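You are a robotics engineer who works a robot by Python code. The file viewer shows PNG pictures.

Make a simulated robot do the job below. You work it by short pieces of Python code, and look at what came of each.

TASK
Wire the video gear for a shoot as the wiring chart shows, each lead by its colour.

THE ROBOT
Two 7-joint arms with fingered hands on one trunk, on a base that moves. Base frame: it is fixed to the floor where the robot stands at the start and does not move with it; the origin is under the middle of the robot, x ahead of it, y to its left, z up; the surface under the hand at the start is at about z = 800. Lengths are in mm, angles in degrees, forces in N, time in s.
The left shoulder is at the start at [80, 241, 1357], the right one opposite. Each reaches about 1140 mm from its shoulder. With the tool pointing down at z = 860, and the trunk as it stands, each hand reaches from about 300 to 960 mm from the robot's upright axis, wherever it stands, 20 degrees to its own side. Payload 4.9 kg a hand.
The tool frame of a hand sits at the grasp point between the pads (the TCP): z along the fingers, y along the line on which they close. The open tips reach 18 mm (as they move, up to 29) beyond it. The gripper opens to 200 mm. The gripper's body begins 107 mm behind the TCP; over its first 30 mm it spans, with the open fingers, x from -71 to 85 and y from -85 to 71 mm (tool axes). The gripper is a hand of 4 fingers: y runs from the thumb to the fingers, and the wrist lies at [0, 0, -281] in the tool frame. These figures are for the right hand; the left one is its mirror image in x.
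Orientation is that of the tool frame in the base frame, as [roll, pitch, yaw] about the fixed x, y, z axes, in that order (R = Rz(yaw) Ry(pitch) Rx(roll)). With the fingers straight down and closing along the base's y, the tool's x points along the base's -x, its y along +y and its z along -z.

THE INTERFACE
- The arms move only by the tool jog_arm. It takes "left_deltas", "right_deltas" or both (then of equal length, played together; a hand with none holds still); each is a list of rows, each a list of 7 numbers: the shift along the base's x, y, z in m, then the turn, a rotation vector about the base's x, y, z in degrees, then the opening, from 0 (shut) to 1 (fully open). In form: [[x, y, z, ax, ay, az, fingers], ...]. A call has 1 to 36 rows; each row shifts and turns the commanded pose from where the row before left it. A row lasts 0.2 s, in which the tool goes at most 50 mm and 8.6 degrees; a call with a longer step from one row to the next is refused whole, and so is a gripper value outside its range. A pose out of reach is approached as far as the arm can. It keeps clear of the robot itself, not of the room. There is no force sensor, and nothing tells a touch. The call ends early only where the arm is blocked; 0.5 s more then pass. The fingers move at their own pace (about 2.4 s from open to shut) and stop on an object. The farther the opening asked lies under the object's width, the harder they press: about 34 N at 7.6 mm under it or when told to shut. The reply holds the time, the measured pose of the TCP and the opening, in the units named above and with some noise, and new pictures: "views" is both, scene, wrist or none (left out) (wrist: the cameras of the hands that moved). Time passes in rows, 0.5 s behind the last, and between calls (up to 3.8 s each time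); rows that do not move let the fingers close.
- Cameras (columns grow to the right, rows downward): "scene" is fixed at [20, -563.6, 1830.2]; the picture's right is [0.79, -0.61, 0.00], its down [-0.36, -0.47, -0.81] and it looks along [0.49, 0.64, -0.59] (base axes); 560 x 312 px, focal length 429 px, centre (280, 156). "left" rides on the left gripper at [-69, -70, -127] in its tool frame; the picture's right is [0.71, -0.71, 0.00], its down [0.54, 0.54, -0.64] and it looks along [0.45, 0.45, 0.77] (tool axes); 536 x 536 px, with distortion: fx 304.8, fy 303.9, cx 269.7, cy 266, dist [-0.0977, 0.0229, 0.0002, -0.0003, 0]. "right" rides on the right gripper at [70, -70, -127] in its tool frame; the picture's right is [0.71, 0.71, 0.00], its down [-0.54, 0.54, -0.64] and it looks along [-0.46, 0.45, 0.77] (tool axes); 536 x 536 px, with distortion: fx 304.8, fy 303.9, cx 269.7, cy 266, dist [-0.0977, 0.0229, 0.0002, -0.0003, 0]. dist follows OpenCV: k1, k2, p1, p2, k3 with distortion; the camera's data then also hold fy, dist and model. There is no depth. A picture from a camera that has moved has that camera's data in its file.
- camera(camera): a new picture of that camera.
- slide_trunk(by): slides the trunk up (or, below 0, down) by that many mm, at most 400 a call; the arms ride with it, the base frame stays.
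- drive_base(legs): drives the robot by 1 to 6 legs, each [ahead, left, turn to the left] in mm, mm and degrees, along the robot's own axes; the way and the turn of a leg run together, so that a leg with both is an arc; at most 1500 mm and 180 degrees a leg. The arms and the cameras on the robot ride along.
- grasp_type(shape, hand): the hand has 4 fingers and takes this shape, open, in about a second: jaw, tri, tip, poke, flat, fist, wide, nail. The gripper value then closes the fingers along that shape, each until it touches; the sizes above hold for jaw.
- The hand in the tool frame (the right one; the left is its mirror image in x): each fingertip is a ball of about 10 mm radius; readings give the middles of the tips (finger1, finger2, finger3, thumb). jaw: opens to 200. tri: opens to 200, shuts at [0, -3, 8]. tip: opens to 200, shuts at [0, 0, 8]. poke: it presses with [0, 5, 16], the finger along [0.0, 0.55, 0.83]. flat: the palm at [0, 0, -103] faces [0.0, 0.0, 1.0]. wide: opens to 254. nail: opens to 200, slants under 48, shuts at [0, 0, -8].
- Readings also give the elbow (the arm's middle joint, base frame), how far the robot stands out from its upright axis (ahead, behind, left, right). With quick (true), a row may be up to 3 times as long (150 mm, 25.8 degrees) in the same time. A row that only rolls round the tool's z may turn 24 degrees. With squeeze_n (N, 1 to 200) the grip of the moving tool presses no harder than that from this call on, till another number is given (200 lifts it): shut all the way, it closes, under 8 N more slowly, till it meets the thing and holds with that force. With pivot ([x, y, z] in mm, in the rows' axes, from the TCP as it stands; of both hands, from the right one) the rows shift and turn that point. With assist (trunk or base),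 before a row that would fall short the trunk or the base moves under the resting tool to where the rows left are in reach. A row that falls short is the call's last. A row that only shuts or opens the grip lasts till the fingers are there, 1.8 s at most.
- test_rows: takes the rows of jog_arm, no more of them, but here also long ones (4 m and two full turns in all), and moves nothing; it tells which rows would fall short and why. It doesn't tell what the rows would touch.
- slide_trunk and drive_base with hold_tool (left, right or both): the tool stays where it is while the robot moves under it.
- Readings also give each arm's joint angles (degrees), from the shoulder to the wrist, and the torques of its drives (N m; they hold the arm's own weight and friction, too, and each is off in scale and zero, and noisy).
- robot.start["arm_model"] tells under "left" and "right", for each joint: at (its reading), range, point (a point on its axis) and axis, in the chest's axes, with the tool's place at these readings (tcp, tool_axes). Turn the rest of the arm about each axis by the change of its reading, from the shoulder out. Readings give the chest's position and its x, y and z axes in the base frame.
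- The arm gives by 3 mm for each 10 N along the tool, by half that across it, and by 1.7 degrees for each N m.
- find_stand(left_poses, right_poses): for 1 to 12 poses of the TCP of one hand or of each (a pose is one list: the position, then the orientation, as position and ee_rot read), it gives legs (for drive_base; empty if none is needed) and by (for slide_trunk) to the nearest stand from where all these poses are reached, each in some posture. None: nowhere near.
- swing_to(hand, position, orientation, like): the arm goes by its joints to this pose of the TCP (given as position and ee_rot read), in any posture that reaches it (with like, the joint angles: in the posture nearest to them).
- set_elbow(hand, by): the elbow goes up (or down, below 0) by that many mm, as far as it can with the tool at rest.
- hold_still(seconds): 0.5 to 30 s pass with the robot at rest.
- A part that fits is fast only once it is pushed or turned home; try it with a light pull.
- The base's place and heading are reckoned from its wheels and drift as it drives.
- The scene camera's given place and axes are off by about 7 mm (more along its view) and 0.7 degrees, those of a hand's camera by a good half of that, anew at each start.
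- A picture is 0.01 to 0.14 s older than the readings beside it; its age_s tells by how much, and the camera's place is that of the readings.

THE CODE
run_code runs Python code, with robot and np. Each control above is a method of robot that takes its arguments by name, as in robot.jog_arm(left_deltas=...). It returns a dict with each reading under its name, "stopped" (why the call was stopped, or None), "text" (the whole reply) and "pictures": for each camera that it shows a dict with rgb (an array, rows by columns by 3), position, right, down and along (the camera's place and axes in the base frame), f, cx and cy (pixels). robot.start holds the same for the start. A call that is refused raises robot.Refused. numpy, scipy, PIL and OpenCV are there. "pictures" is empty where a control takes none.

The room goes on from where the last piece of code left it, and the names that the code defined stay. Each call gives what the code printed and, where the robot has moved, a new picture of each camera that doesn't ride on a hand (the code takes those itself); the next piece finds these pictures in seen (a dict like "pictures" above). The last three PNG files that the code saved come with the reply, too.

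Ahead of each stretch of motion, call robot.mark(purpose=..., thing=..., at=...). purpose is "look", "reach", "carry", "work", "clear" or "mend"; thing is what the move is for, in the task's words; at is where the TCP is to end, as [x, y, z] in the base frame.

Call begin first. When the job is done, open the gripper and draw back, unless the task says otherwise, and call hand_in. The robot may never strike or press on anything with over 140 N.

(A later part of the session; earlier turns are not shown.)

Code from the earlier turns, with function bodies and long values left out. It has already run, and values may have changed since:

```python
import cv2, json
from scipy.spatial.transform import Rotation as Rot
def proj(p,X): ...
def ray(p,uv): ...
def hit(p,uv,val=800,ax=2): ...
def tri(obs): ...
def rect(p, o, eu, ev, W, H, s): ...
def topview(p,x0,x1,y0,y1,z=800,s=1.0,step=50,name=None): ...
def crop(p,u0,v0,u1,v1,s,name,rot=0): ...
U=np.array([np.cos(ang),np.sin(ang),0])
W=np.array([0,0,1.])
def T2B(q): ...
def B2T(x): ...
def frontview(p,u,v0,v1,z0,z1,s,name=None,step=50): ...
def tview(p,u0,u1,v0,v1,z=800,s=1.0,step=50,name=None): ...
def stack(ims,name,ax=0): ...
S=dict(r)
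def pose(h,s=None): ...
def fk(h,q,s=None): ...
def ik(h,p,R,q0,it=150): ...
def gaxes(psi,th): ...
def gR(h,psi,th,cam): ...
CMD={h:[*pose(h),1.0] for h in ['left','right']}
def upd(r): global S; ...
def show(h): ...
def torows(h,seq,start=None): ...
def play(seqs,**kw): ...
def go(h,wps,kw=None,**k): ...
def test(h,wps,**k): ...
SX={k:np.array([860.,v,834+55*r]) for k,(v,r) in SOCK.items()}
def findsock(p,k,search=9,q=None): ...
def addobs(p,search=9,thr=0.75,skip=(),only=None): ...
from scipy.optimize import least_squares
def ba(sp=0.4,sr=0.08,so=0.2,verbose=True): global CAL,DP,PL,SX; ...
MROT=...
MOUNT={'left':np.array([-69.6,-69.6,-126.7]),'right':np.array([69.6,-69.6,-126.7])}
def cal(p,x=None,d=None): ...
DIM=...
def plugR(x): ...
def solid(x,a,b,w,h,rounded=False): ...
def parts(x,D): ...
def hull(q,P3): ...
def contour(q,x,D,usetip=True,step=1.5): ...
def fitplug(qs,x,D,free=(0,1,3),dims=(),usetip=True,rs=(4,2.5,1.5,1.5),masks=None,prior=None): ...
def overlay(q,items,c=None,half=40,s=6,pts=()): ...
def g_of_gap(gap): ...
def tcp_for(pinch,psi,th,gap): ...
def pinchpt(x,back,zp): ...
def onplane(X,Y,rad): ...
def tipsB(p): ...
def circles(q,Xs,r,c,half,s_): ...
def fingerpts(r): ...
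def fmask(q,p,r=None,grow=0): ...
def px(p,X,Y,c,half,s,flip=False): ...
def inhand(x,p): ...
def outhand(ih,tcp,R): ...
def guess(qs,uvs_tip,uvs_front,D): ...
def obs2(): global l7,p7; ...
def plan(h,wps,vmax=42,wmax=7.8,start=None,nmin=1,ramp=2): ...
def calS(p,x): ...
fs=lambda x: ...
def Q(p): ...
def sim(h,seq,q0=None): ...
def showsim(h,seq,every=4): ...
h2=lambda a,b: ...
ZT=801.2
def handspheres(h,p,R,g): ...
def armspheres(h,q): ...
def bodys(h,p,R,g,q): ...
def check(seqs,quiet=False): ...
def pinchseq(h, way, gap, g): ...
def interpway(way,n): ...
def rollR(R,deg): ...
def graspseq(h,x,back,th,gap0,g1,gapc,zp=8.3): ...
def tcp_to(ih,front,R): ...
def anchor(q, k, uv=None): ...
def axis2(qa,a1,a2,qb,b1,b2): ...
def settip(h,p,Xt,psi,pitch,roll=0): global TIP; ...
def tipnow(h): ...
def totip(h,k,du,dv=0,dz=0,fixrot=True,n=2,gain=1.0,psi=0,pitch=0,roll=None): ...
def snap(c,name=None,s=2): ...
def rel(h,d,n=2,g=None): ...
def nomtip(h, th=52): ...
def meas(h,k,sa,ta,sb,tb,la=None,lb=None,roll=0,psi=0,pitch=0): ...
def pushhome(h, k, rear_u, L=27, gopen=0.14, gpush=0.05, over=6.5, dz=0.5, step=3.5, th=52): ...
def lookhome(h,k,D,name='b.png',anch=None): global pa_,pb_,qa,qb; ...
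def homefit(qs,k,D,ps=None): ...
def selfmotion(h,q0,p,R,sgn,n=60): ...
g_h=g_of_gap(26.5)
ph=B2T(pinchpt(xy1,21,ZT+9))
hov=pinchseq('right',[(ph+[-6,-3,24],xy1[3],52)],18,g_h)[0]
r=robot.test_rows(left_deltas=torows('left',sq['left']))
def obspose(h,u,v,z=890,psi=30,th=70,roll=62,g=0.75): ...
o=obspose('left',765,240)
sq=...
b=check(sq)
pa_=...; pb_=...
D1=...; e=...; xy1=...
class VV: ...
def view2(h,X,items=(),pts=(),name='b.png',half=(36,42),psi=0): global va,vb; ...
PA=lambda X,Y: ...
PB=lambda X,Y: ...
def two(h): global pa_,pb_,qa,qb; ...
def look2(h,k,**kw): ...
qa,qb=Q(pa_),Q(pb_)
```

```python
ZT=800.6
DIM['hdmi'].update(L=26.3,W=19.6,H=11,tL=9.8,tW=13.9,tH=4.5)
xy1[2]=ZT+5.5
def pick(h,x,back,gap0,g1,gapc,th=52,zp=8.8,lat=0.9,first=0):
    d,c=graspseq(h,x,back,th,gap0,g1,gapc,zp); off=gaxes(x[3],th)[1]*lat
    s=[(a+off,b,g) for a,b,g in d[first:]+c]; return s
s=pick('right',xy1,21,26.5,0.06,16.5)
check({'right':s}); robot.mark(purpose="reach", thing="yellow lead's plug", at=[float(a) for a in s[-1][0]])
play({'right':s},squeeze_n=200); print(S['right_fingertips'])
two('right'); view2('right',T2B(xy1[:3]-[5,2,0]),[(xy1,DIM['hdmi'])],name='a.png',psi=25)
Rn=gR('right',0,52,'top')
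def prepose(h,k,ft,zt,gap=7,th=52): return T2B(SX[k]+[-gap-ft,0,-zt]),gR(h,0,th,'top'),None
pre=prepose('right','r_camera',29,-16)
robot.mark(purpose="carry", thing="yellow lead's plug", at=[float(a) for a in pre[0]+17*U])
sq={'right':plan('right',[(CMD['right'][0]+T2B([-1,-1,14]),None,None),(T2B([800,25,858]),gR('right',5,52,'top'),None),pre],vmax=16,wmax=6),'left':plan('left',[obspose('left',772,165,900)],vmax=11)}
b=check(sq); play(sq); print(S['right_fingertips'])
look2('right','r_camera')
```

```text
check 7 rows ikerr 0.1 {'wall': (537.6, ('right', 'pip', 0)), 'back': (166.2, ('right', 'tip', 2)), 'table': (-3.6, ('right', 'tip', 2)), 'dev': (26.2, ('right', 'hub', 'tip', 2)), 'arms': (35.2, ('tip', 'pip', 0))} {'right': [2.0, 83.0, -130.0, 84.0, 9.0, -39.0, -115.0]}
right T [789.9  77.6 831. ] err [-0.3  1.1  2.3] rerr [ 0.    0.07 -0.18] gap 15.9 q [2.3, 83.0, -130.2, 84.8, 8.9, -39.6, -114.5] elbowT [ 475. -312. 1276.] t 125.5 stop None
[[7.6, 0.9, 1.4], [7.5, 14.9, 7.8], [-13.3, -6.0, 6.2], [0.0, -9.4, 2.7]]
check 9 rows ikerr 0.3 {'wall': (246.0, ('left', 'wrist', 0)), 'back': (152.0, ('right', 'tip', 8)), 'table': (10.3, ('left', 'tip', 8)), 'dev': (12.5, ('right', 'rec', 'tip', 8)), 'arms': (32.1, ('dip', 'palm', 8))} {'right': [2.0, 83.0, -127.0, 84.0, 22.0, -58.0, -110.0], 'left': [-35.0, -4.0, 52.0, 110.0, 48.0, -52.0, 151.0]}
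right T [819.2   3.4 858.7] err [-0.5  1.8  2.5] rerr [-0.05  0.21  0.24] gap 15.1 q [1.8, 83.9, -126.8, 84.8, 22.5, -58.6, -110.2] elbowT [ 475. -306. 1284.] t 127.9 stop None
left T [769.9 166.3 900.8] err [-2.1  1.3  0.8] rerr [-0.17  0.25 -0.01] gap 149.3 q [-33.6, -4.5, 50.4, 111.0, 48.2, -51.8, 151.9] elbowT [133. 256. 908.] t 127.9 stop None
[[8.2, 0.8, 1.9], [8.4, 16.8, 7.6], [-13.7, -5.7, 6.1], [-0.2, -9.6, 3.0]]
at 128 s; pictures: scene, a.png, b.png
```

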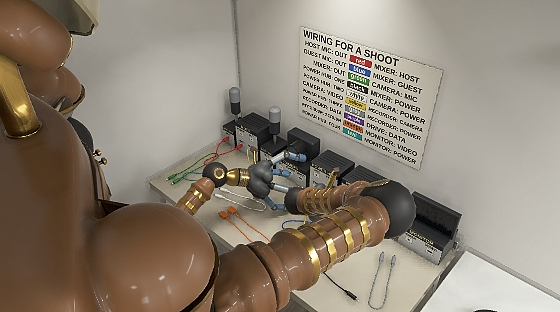

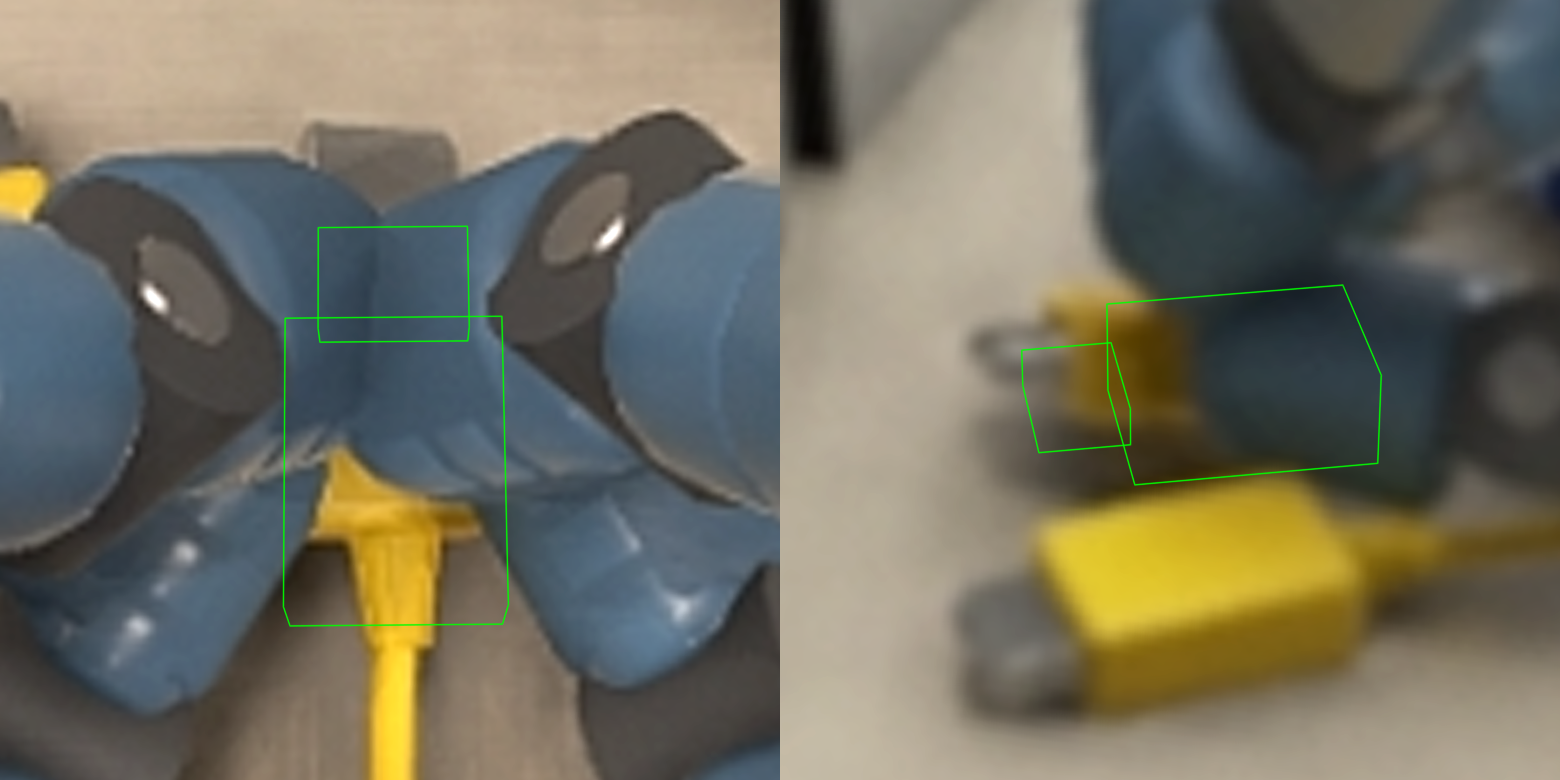

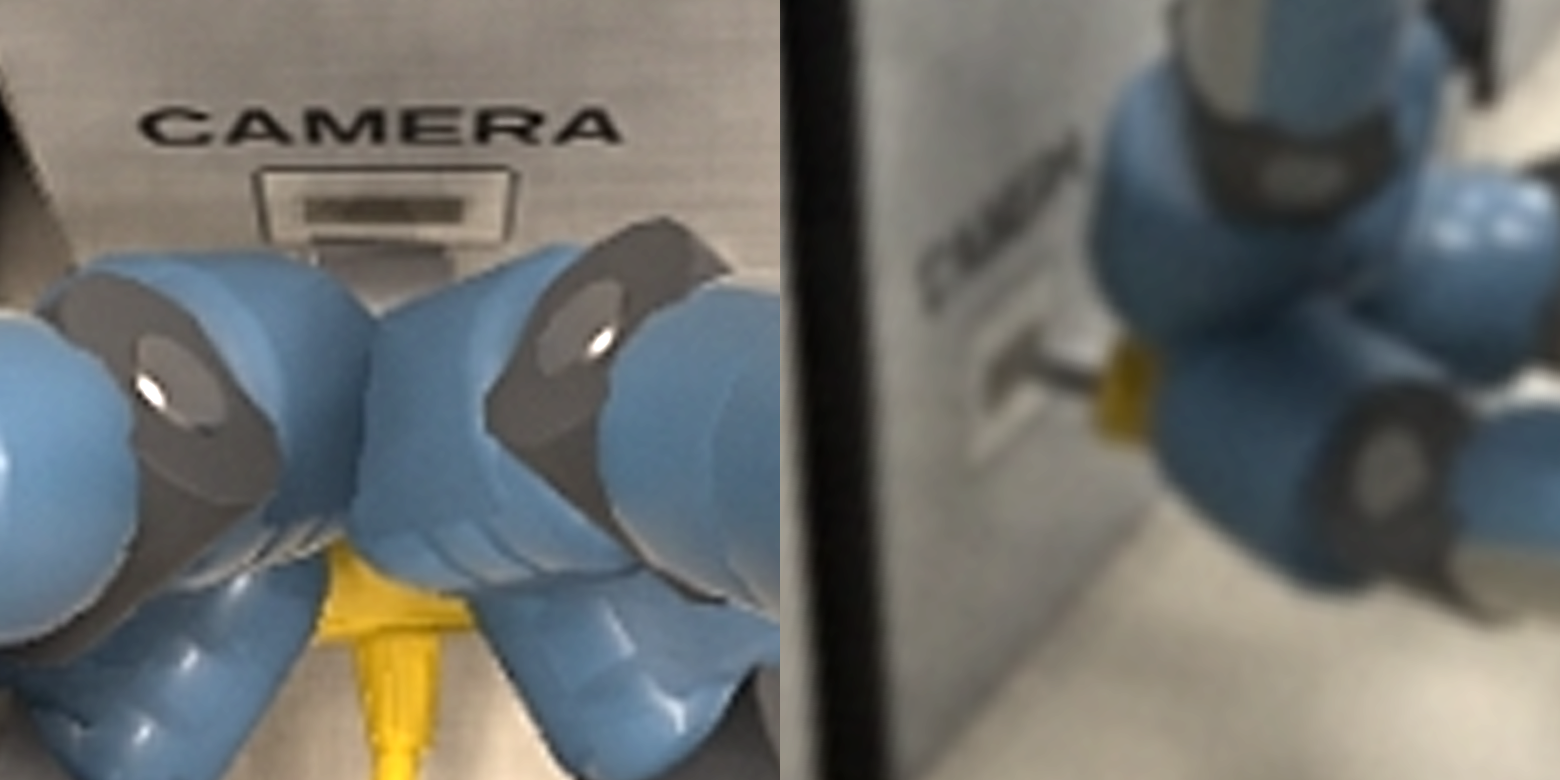

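```python
def fitpts(obs,x0,D,free=(0,1,2,3,4,5),sig=(3,3,3,4,4,12)):
    # obs: (q, uv, point in plug frame [, direction: the point may slide along it])
    x0=np.array(x0,float);free=list(free)
    def f(y):
        x=x0.copy();x[free]=y;R=plugR(x);o=T2B(x[:3]);r=[]
        for ob in obs:
            q,uv,P_=ob[:3]; e=proj(q,o+R@np.array(P_,float))-uv
            if len(ob)>3:
                t=proj(q,o+R@(np.array(P_,float)+ob[3]))-proj(q,o+R@np.array(P_,float)); t/=np.linalg.norm(t); e=np.array([e@[t[1],-t[0]]])
            r.append(e/0.4)
        return np.r_[np.concatenate(r),((x-x0)/np.array(sig))[free]]
    s=least_squares(f,x0[free]);x=x0.copy();x[free]=s.x
    print('res px',(s.fun[:-len(free)]*0.4).round(1),'sd',np.sqrt(np.diag(np.linalg.inv(s.jac.T@s.jac))).round(1)); return x
k='r_camera';D=DIM['hdmi']
ql=anchor(qa,k,PA(384,209)); qr=anchor(qb,k,PB(1014,366))
obs=[(ql,PA(313,240),[D['tL'],D['tW']/2,D['tH']/2]),(ql,PA(446,245),[D['tL'],-D['tW']/2,D['tH']/2]),(ql,PA(399,740),[-D['L']-10,0,0]),
(ql,PA(325,642),[-D['L'],7,-D['H']/2],[0,1,0]),(ql,PA(460,629),[-D['L'],-7,-D['H']/2],[0,1,0]),
(qr,PB(1102,437),[0,D['W']/2,-D['H']/2]),(qr,PB(1040,362),[D['tL'],0,0])]
xh=fitpts(obs,np.r_[SX[k]+[-13,0,0],2,0,20],D); print((xh-np.r_[SX[k],0,0,0]).round(1))
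qa,qb=ql,qr; view2('right',T2B(SX[k]+[-18,0,0]),[(xh,D)])
x2,_,e=fitplug([ql,qr],xh,D,free=(0,1,2,3,4,5),rs=(2,1.5,1.5),masks=[fmask(ql,pa_,grow=-2),fmask(qr,pa_,grow=-2)]);print((x2-np.r_[SX[k],0,0,0]).round(1),e)
```

```text
anchor r_camera [0.91 0.12] 1.0
anchor r_camera [0.24 0.28] 1.0
res px [-0.  -0.3 -0.1 -0.1  0.3  0.7 -0.5  0.3 -0.1 -0.6 -0.1  0.6] sd [0.1 0.2 0.4 0.4 1.4 2.1]
[-14.1   0.8  -0.2   3.7  10.1  27.5]
[-13.3   0.5  -1.2   4.2  11.5  33.8] 0.477619209420568
at 128 s; pictures: b.png
```

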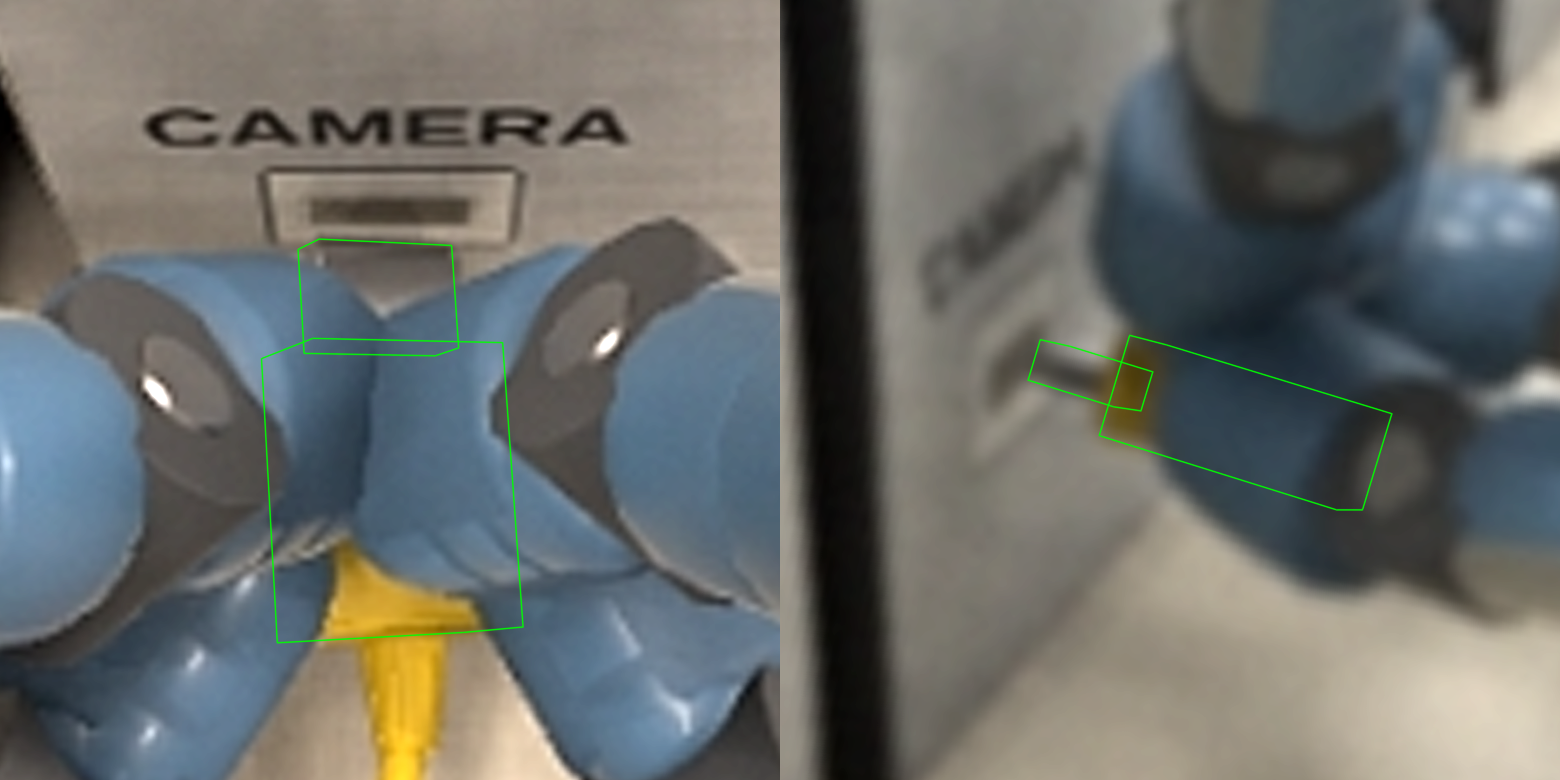

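```python
def setplug(h,p,x,D):
    global TIP
    Xt=T2B(x[:3])+plugR(x)[:,0]*D['tL']; TIP=(p['R'].T@(Xt-p['tcp']),p['R'].T@plugR(x))
def totip(h,k,du,dv=0,dz=0,fixrot=True,n=2,psi=0,pitch=0,roll=None,wmax=5,vmax=8):
    p,R=pose(h); x=outhand(TIP,p,R); c=CMD[h]
    Rd=plugR([0,0,0,psi,pitch,x[5] if roll is None else roll])@plugR(x).T if fixrot else np.eye(3)
    tip0=T2B(x[:3]); tip1=T2B(SX[k]+[du,dv,dz]); rv=Rot.from_matrix(Rd).as_rotvec()
    n=max(n,int(np.ceil(np.degrees(np.linalg.norm(rv))/wmax)),int(np.ceil(np.linalg.norm(tip1-tip0)/vmax))); out=[]
    for i in range(1,n+1):
        Ri=Rot.from_rotvec(rv*i/n).as_matrix(); out.append((c[0]-p+tip0+(tip1-tip0)*i/n-Ri@R@TIP[0],Ri@c[1],c[2]))
    return out
def plugnow(h,D):
    x=tipnow(h); x[:3]=B2T(T2B(x[:3])-plugR(x)[:,0]*D['tL']); return x
setplug('right',pa_,xh,D)
sq={'right':totip('right',k,-5,roll=0),'left':plan('left',[obspose('left',772,205,895)],vmax=8)}
b=check(sq)
robot.mark(purpose="work", thing="yellow lead's plug into RECORDER: CAMERA", at=[float(a) for a in sq['right'][-1][0]+14*U])
if b['dev'][0]>2 and b['arms'][0]>15:
    play(sq); print(S['right_fingertips'])
    look2('right',k); a_=[va.img(),vb.img()]; stack([va.img([(plugnow('right',D),D)]),vb.img([(plugnow('right',D),D)])],'a.png',1)
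```

```text
check 7 rows ikerr 0.1 {'wall': (281.0, ('left', 'wrist', 6)), 'back': (147.8, ('right', 'tip', 6)), 'table': (5.3, ('left', 'tip', 6)), 'dev': (8.3, ('right', 'rec', 'tip', 6)), 'arms': (1.0, ('dip', 'palm', 5))} {'right': [-16.0, 84.0, -129.0, 64.0, 50.0, -72.0, -138.0], 'left': [-31.0, -2.0, 54.0, 108.0, 52.0, -56.0, 146.0]}
at 128 s; pictures: none, as the robot has not moved
```

```python
sq={'right':totip('right',k,-5,roll=0),'left':plan('left',[obspose('left',775,235,900)],vmax=14)}
b=check(sq)
if b['dev'][0]>2 and b['arms'][0]>15:
    play(sq); print(S['right_fingertips'])
    look2('right',k); stack([va.img([(plugnow('right',D),D)]),vb.img([(plugnow('right',D),D)])],'a.png',1)
```

```text
check 7 rows ikerr 0.3 {'wall': (251.0, ('left', 'wrist', 6)), 'back': (147.8, ('right', 'tip', 6)), 'table': (10.3, ('left', 'tip', 6)), 'dev': (8.3, ('right', 'rec', 'tip', 6)), 'arms': (23.4, ('tip', 'palm', 5))} {'right': [-16.0, 84.0, -129.0, 64.0, 50.0, -72.0, -138.0], 'left': [-29.0, 0.0, 57.0, 107.0, 54.0, -61.0, 142.0]}
right T [820.9  13.1 857.2] err [-1.8  0.8  0.8] rerr [0.13 0.09 0.18] gap 14.3 q [-13.7, 82.3, -124.8, 66.0, 45.8, -75.1, -139.1] elbowT [ 473. -186. 1271.] t 129.9 stop None
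left T [774.2 234.6 899.7] err [-0.8 -0.4 -0.3] rerr [-0.17  0.25 -0.11] gap 149.3 q [-27.8, -0.2, 56.1, 108.4, 53.9, -61.1, 142.6] elbowT [159. 236. 909.] t 129.9 stop None
[[7.8, 0.4, 3.1], [8.4, 15.4, 8.1], [-13.7, -5.7, 6.1], [0.3, -10.8, 4.1]]
at 130 s; pictures: scene, b.png, a.png
```

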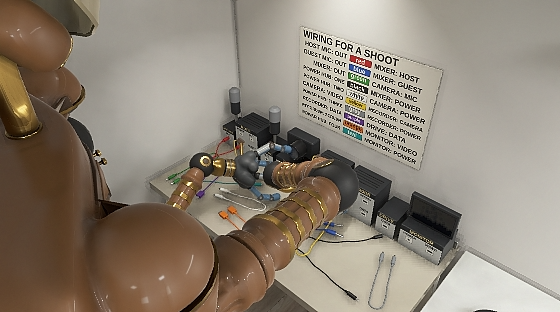

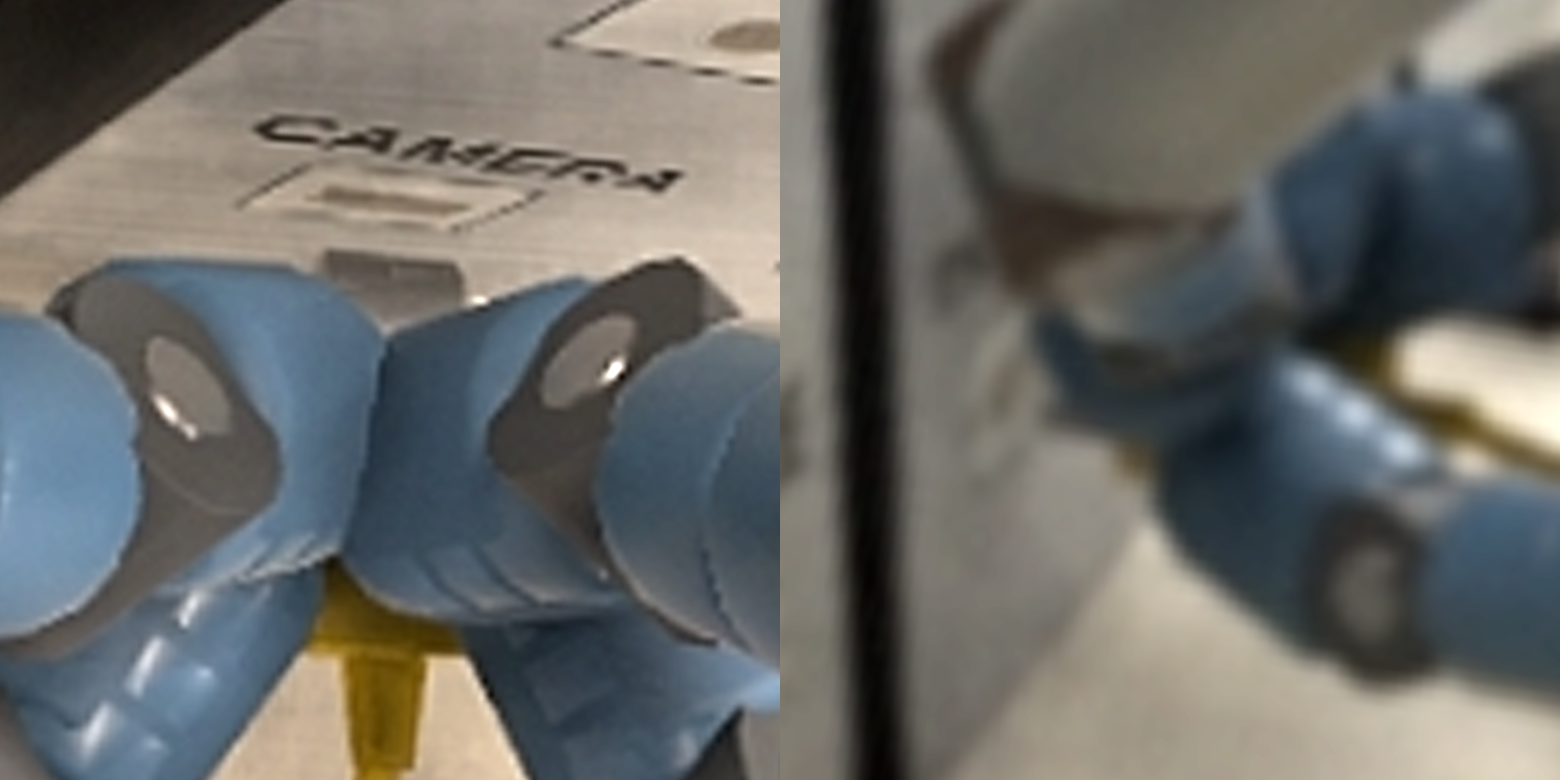

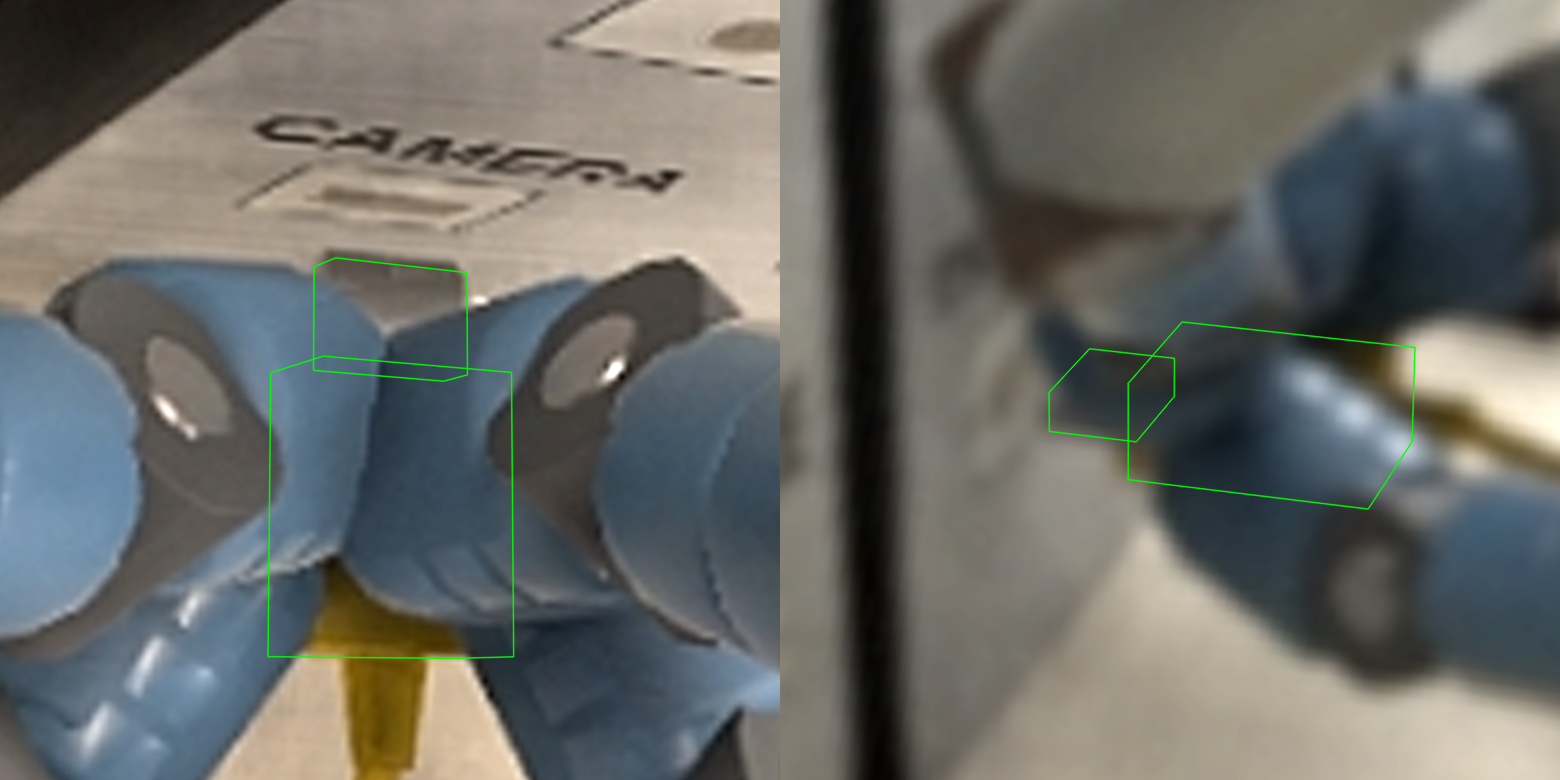

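```python
ql=anchor(qa,k,PA(393,202)); qr=anchor(qb,'three')
obs=[(ql,PA(327,250),[D['tL'],D['tW']/2,D['tH']/2]),(ql,PA(459,265),[D['tL'],-D['tW']/2,D['tH']/2]),(ql,PA(384,768),[-D['L']-10,0,0]),
(ql,PA(310,653),[-D['L'],7,-D['H']/2],[0,1,0]),(ql,PA(465,655),[-D['L'],-7,-D['H']/2],[0,1,0]),
(qr,PB(1118,472),[0,D['W']/2,-D['H']/2])]
x0=plugnow('right',D); print((x0-np.r_[SX[k],0,0,0]).round(1))
xh=fitpts(obs,x0,D,sig=(1.5,1.5,1.2,2,2,3)); print((xh-np.r_[SX[k],0,0,0]).round(1))
setplug('right',pa_,xh,D); print((tipnow('right')-np.r_[SX[k],0,0,0]).round(1))
```

```text
anchor r_camera [-0.48 -0.29] 1.0
anchor three [ 0.78 -0.07] 0.78
[-16.   -0.9  -1.6   0.1   0.2   0.1]
res px [ 0.2 -0.   0.  -0.  -0.  -0.2  0.2  0.  -0.5  0.1] sd [0.1 0.3 0.5 0.6 1.1 1.9]
[-15.7   1.2   0.2   0.4   0.4   1.7]
[-5.9  1.2  0.3  0.4  0.4  1.7]
at 130 s; pictures: none, as the robot has not moved
```

```python
def enter(h,k,depth,roll=None,pre=-2.0,step=2.5,fixrot=True):
    s=totip(h,k,pre,roll=roll,fixrot=fixrot); n=int(np.ceil((depth-pre)/step))
    return s+[(s[-1][0]+U*(depth-pre)*(i+1)/n,s[-1][1],s[-1][2]) for i in range(n)]
print(S['right_joint torques'])
play({'right':enter('right',k,7,roll=0.5)}); print(S['right_fingertips'],S['right_joint torques'])
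look2('right',k)
```

```text
[4.12, 42.57, 12.41, -5.74, -1.95, -0.9, 0.02]
right T [834.1  12.3 857. ] err [-1.8  0.8  0.9] rerr [0.1  0.2  0.04] gap 15.4 q [-15.3, 81.4, -124.5, 61.5, 46.9, -74.6, -142.1] elbowT [ 470. -174. 1265.] t 131.6 stop None
[[7.5, 0.7, 2.7], [8.1, 15.6, 7.8], [-14.5, -4.9, 5.7], [0.8, -9.4, 4.0]] [6.4, 45.08, 11.12, -7.22, -2.68, -0.72, 0.03]
at 132 s; pictures: scene, b.png
```

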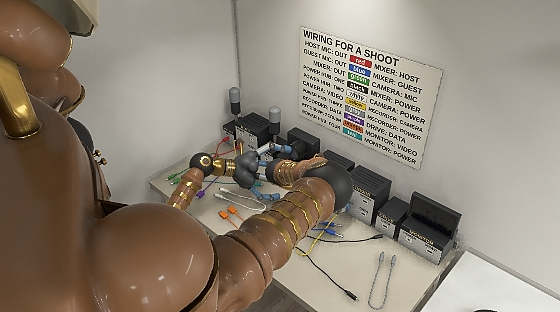

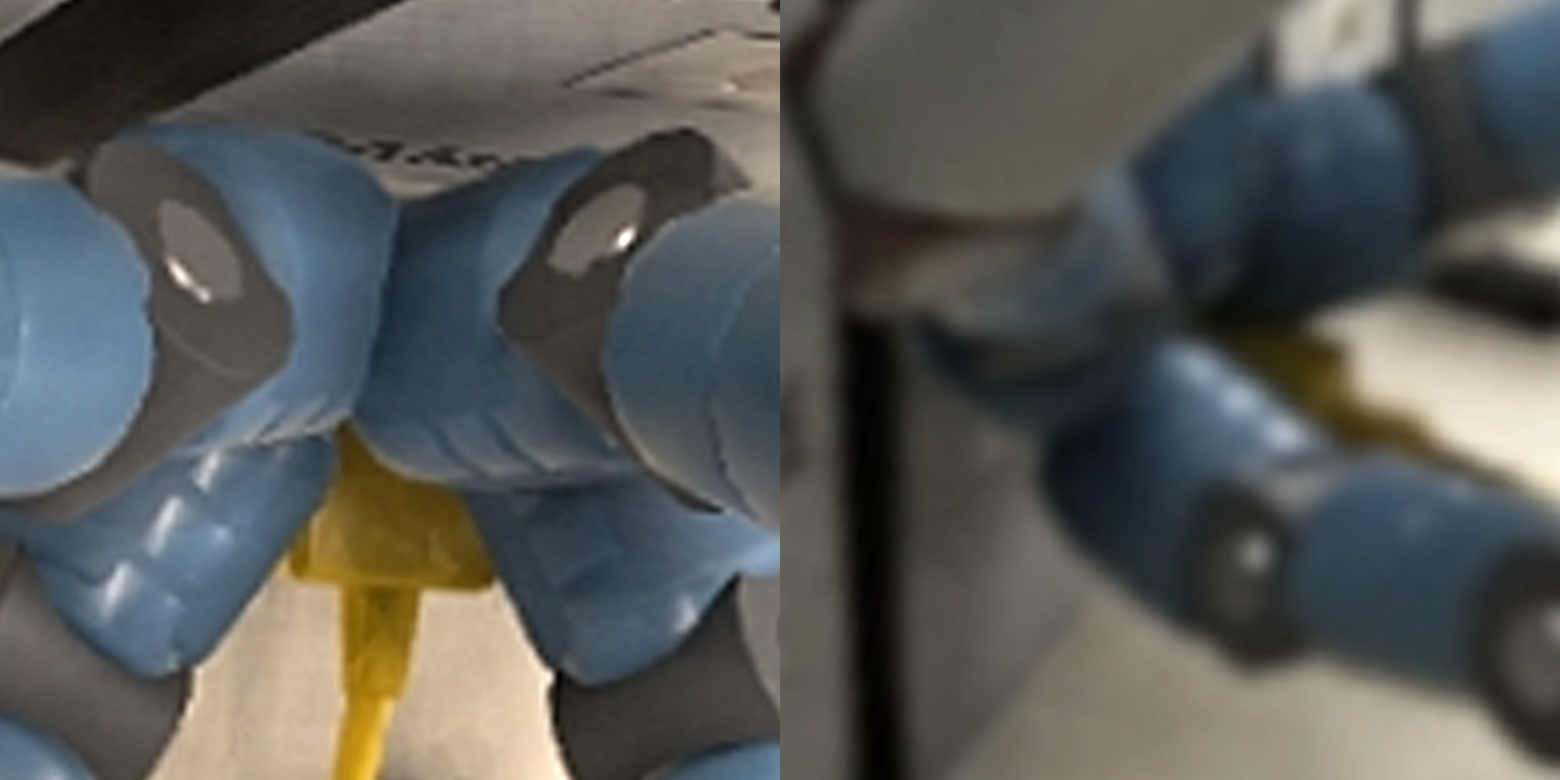

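```python
ql=anchor(qa,'r_power'); qr=anchor(qb,'three')
obs=[(ql,PA(376,693),[-D['L']-10,0,0]),(ql,PA(300,582),[-D['L'],7,-D['H']/2],[0,1,0]),(ql,PA(485,590),[-D['L'],-7,-D['H']/2],[0,1,0]),(ql,PA(289,575),[-D['L'],D['W']/2,-D['H']/2]),(qr,PB(1347,335),[-D['L'],-D['W']/2,D['H']/2])]
xh=fitpts(obs,np.r_[SX[k]+[-9,0,0],0,0,0],D,sig=(3,1,1,3,3,4)); print((xh-np.r_[SX[k],0,0,0]).round(1))
qa,qb=ql,qr; view2('right',T2B(SX[k]+[-18,0,0]),[(xh,D)])
```

```text
anchor r_power [0.11 0.63] 0.2
anchor three [ 0.59 -0.09] 0.72
res px [ 1.  -0.  -0.6 -0.2 -1.6  0.4  0.7  1. ] sd [0.2 0.5 0.7 1.  1.4 2.9]
[-10.1  -2.3  -0.8  -3.1   1.7 -20.5]
at 132 s; pictures: b.png
```

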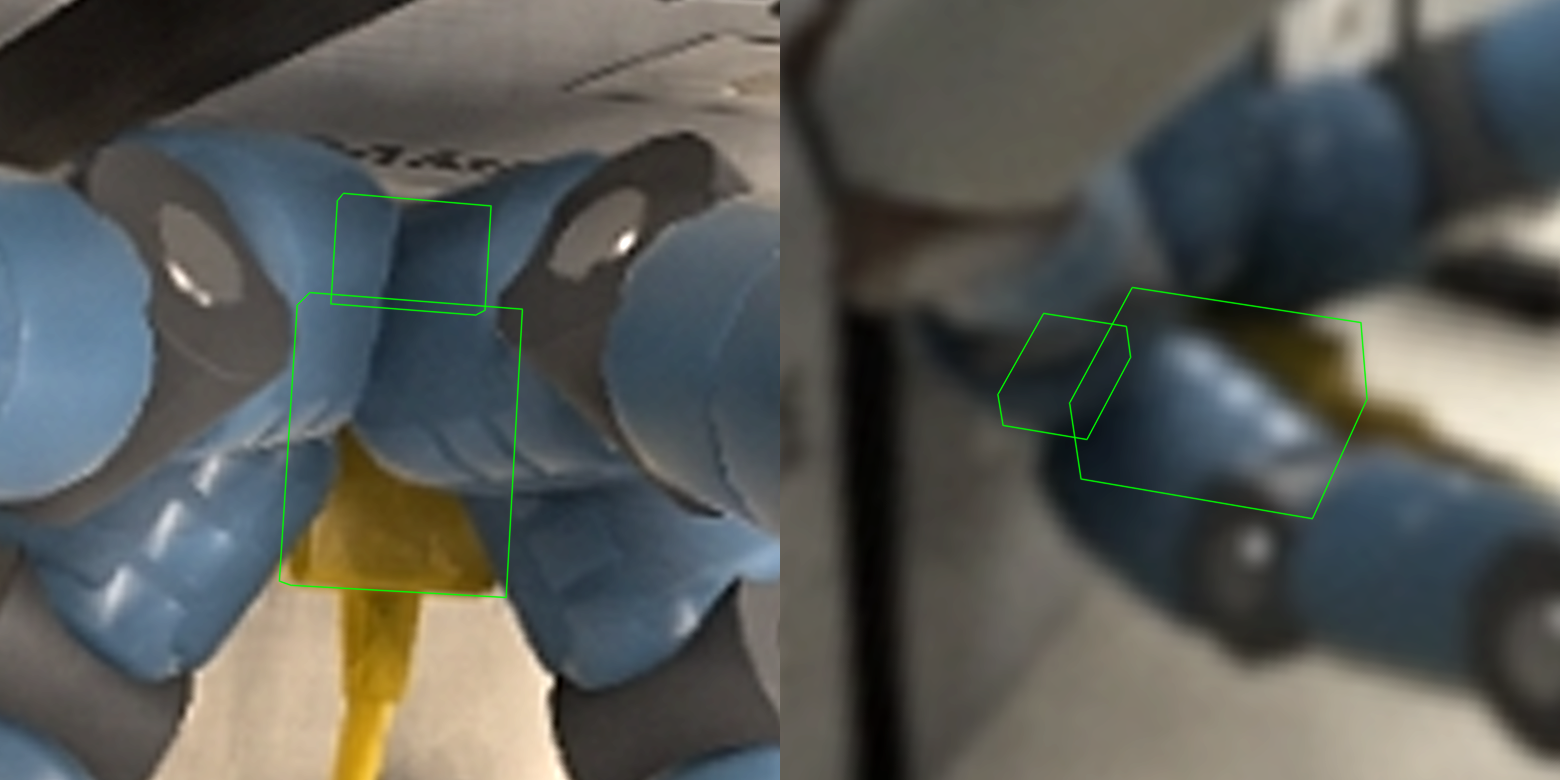

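```python
setplug('right',pa_,np.r_[SX[k]+[-10,-1,-0.5],-2,1,-18],D)
p,R=pose('right'); print(B2T(gR('right',0,52,'top')@TIP[0]).round(1))
Rn=gR('right',0,52,'top')
tdown=T2B([832,38,ZT+6.5])-Rn@TIP[0]; print(B2T(tdown))
robot.mark(purpose="mend", thing="yellow lead's plug", at=[float(a) for a in tdown])
s=plan('right',[(CMD['right'][0]+T2B([-14,0,0]),None,None),(tdown+[0,0,16],Rn,None),(tdown,None,None)],vmax=10,wmax=6)
g_h=g_of_gap(27)
s+=[(tdown+T2B([-1,0,4]),Rn,g_h),(tdown+T2B([-3,0,12]),Rn,g_h)]
sq={'right':s}
b=check(sq)
if b['dev'][0]>2 and b['arms'][0]>15:
    play(sq); print(S['right_fingertips'])
    two('right'); view2('right',T2B([812,38,806]))
```

```text
[ 25.1  -0.8 -16.4]
[806.88216659  38.81880385 823.46906747]
check 12 rows ikerr 0.2 {'wall': (492.4, ('right', 'wrist', 0)), 'back': (139.2, ('right', 'tip', 0)), 'table': (-6.6, ('right', 'tip', 10)), 'dev': (-0.3, ('right', 'rec', 'tip', 0)), 'arms': (25.9, ('tip', 'palm', 0))} {'right': [-1.0, 79.0, -124.0, 81.0, 21.0, -61.0, -112.0]}
at 132 s; pictures: none, as the robot has not moved
```

```python
tdown=tdown+[0,0,3]
s=plan('right',[(CMD['right'][0]+T2B([-14,0,0]),None,None),(tdown+[0,0,16],Rn,None),(tdown,None,None)],vmax=10,wmax=6)
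s+=[(tdown+T2B([0,0,5]),Rn,g_h),(tdown+T2B([-1,0,11]),Rn,g_h),(tdown+T2B([-2,0,14]),Rn,g_h)]
play({'right':s}); print(S['right_fingertips'])
two('right'); view2('right',T2B([812,38,806]))
```

```text
right T [805.5  42.7 846.6] err [0.6 3.9 6.1] rerr [-0.23  0.49  0.22] gap 49.8 q [-0.9, 79.8, -123.2, 82.4, 21.9, -61.8, -112.9] elbowT [ 474. -285. 1260.] t 135.5 stop None
[[33.3, 0.2, 7.6], [0.2, 36.4, 5.7], [-34.0, 0.9, 8.0], [-0.1, -33.4, 7.2]]
at 135 s; pictures: scene, b.png
```

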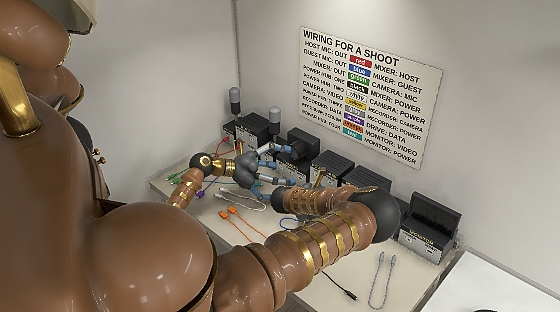

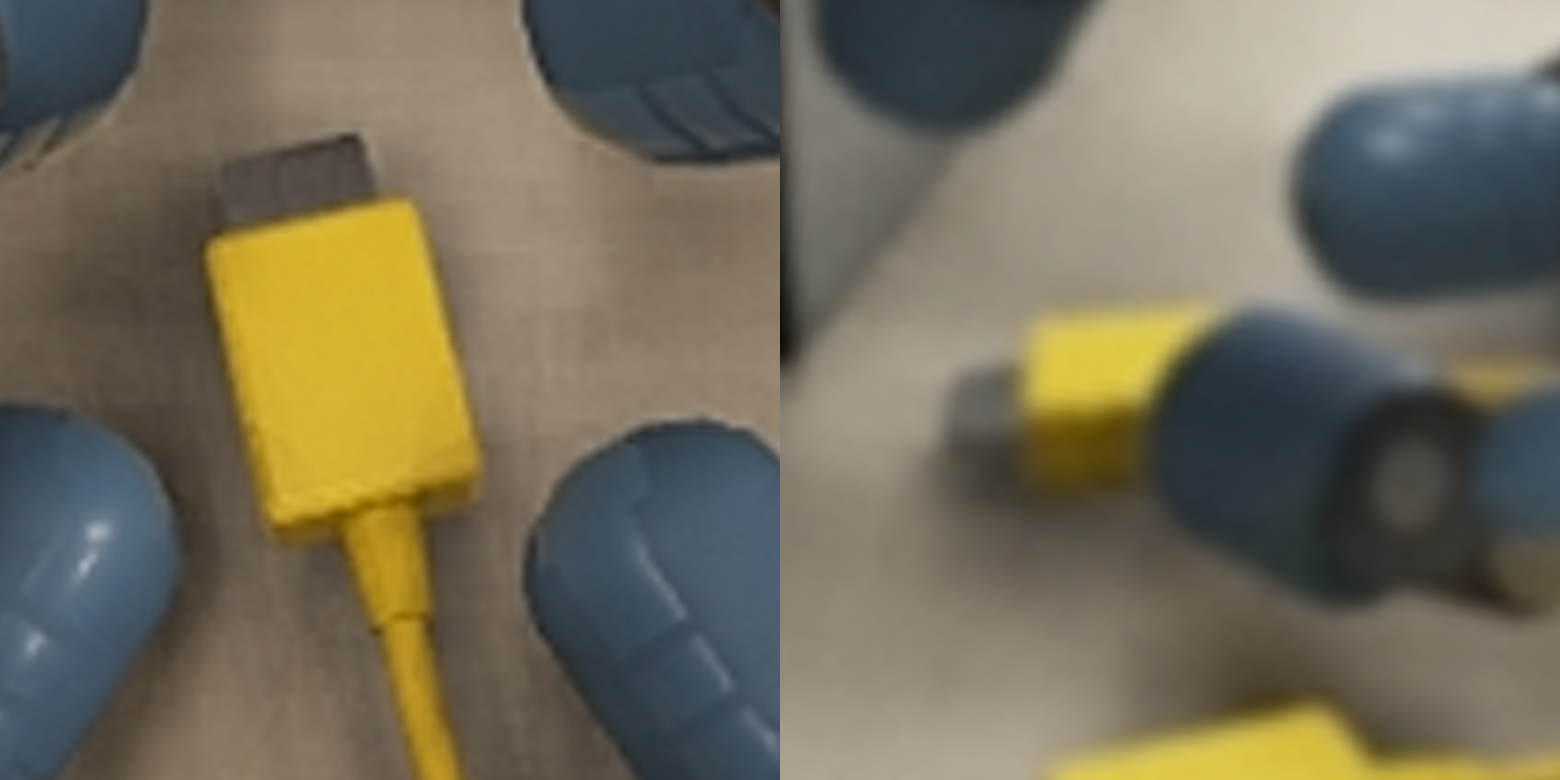

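```python
two('right')
ps_=snap('scene','s.png',3)
stack([cv2.resize(pa_['rgb'],None,fx=1.5,fy=1.5,interpolation=cv2.INTER_CUBIC),cv2.resize(pb_['rgb'],None,fx=1.5,fy=1.5,interpolation=cv2.INTER_CUBIC)],'a.png',1)
view2('right',T2B([815,40,806]),half=(50,55))
show('right');show('left'); print(S['right_fingertips'])
```

```text
right T [805.5  42.7 846.6] err [0.6 3.9 6.1] rerr [-0.23  0.49  0.22] gap 49.8 q [-0.9, 79.8, -123.2, 82.4, 21.9, -61.8, -112.9] elbowT [ 474. -285. 1260.] t 135.5 stop None
left T [774.  235.2 899.5] err [-1.   0.2 -0.5] rerr [-0.17  0.25 -0.11] gap 149.3 q [-27.8, -0.2, 56.1, 108.0, 54.0, -60.8, 142.3] elbowT [159. 237. 909.] t 135.5 stop None
[[33.3, 0.2, 7.6], [0.2, 36.4, 5.7], [-34.0, 0.9, 8.0], [-0.1, -33.4, 7.2]]
at 135 s; pictures: s.png, a.png, b.png
```

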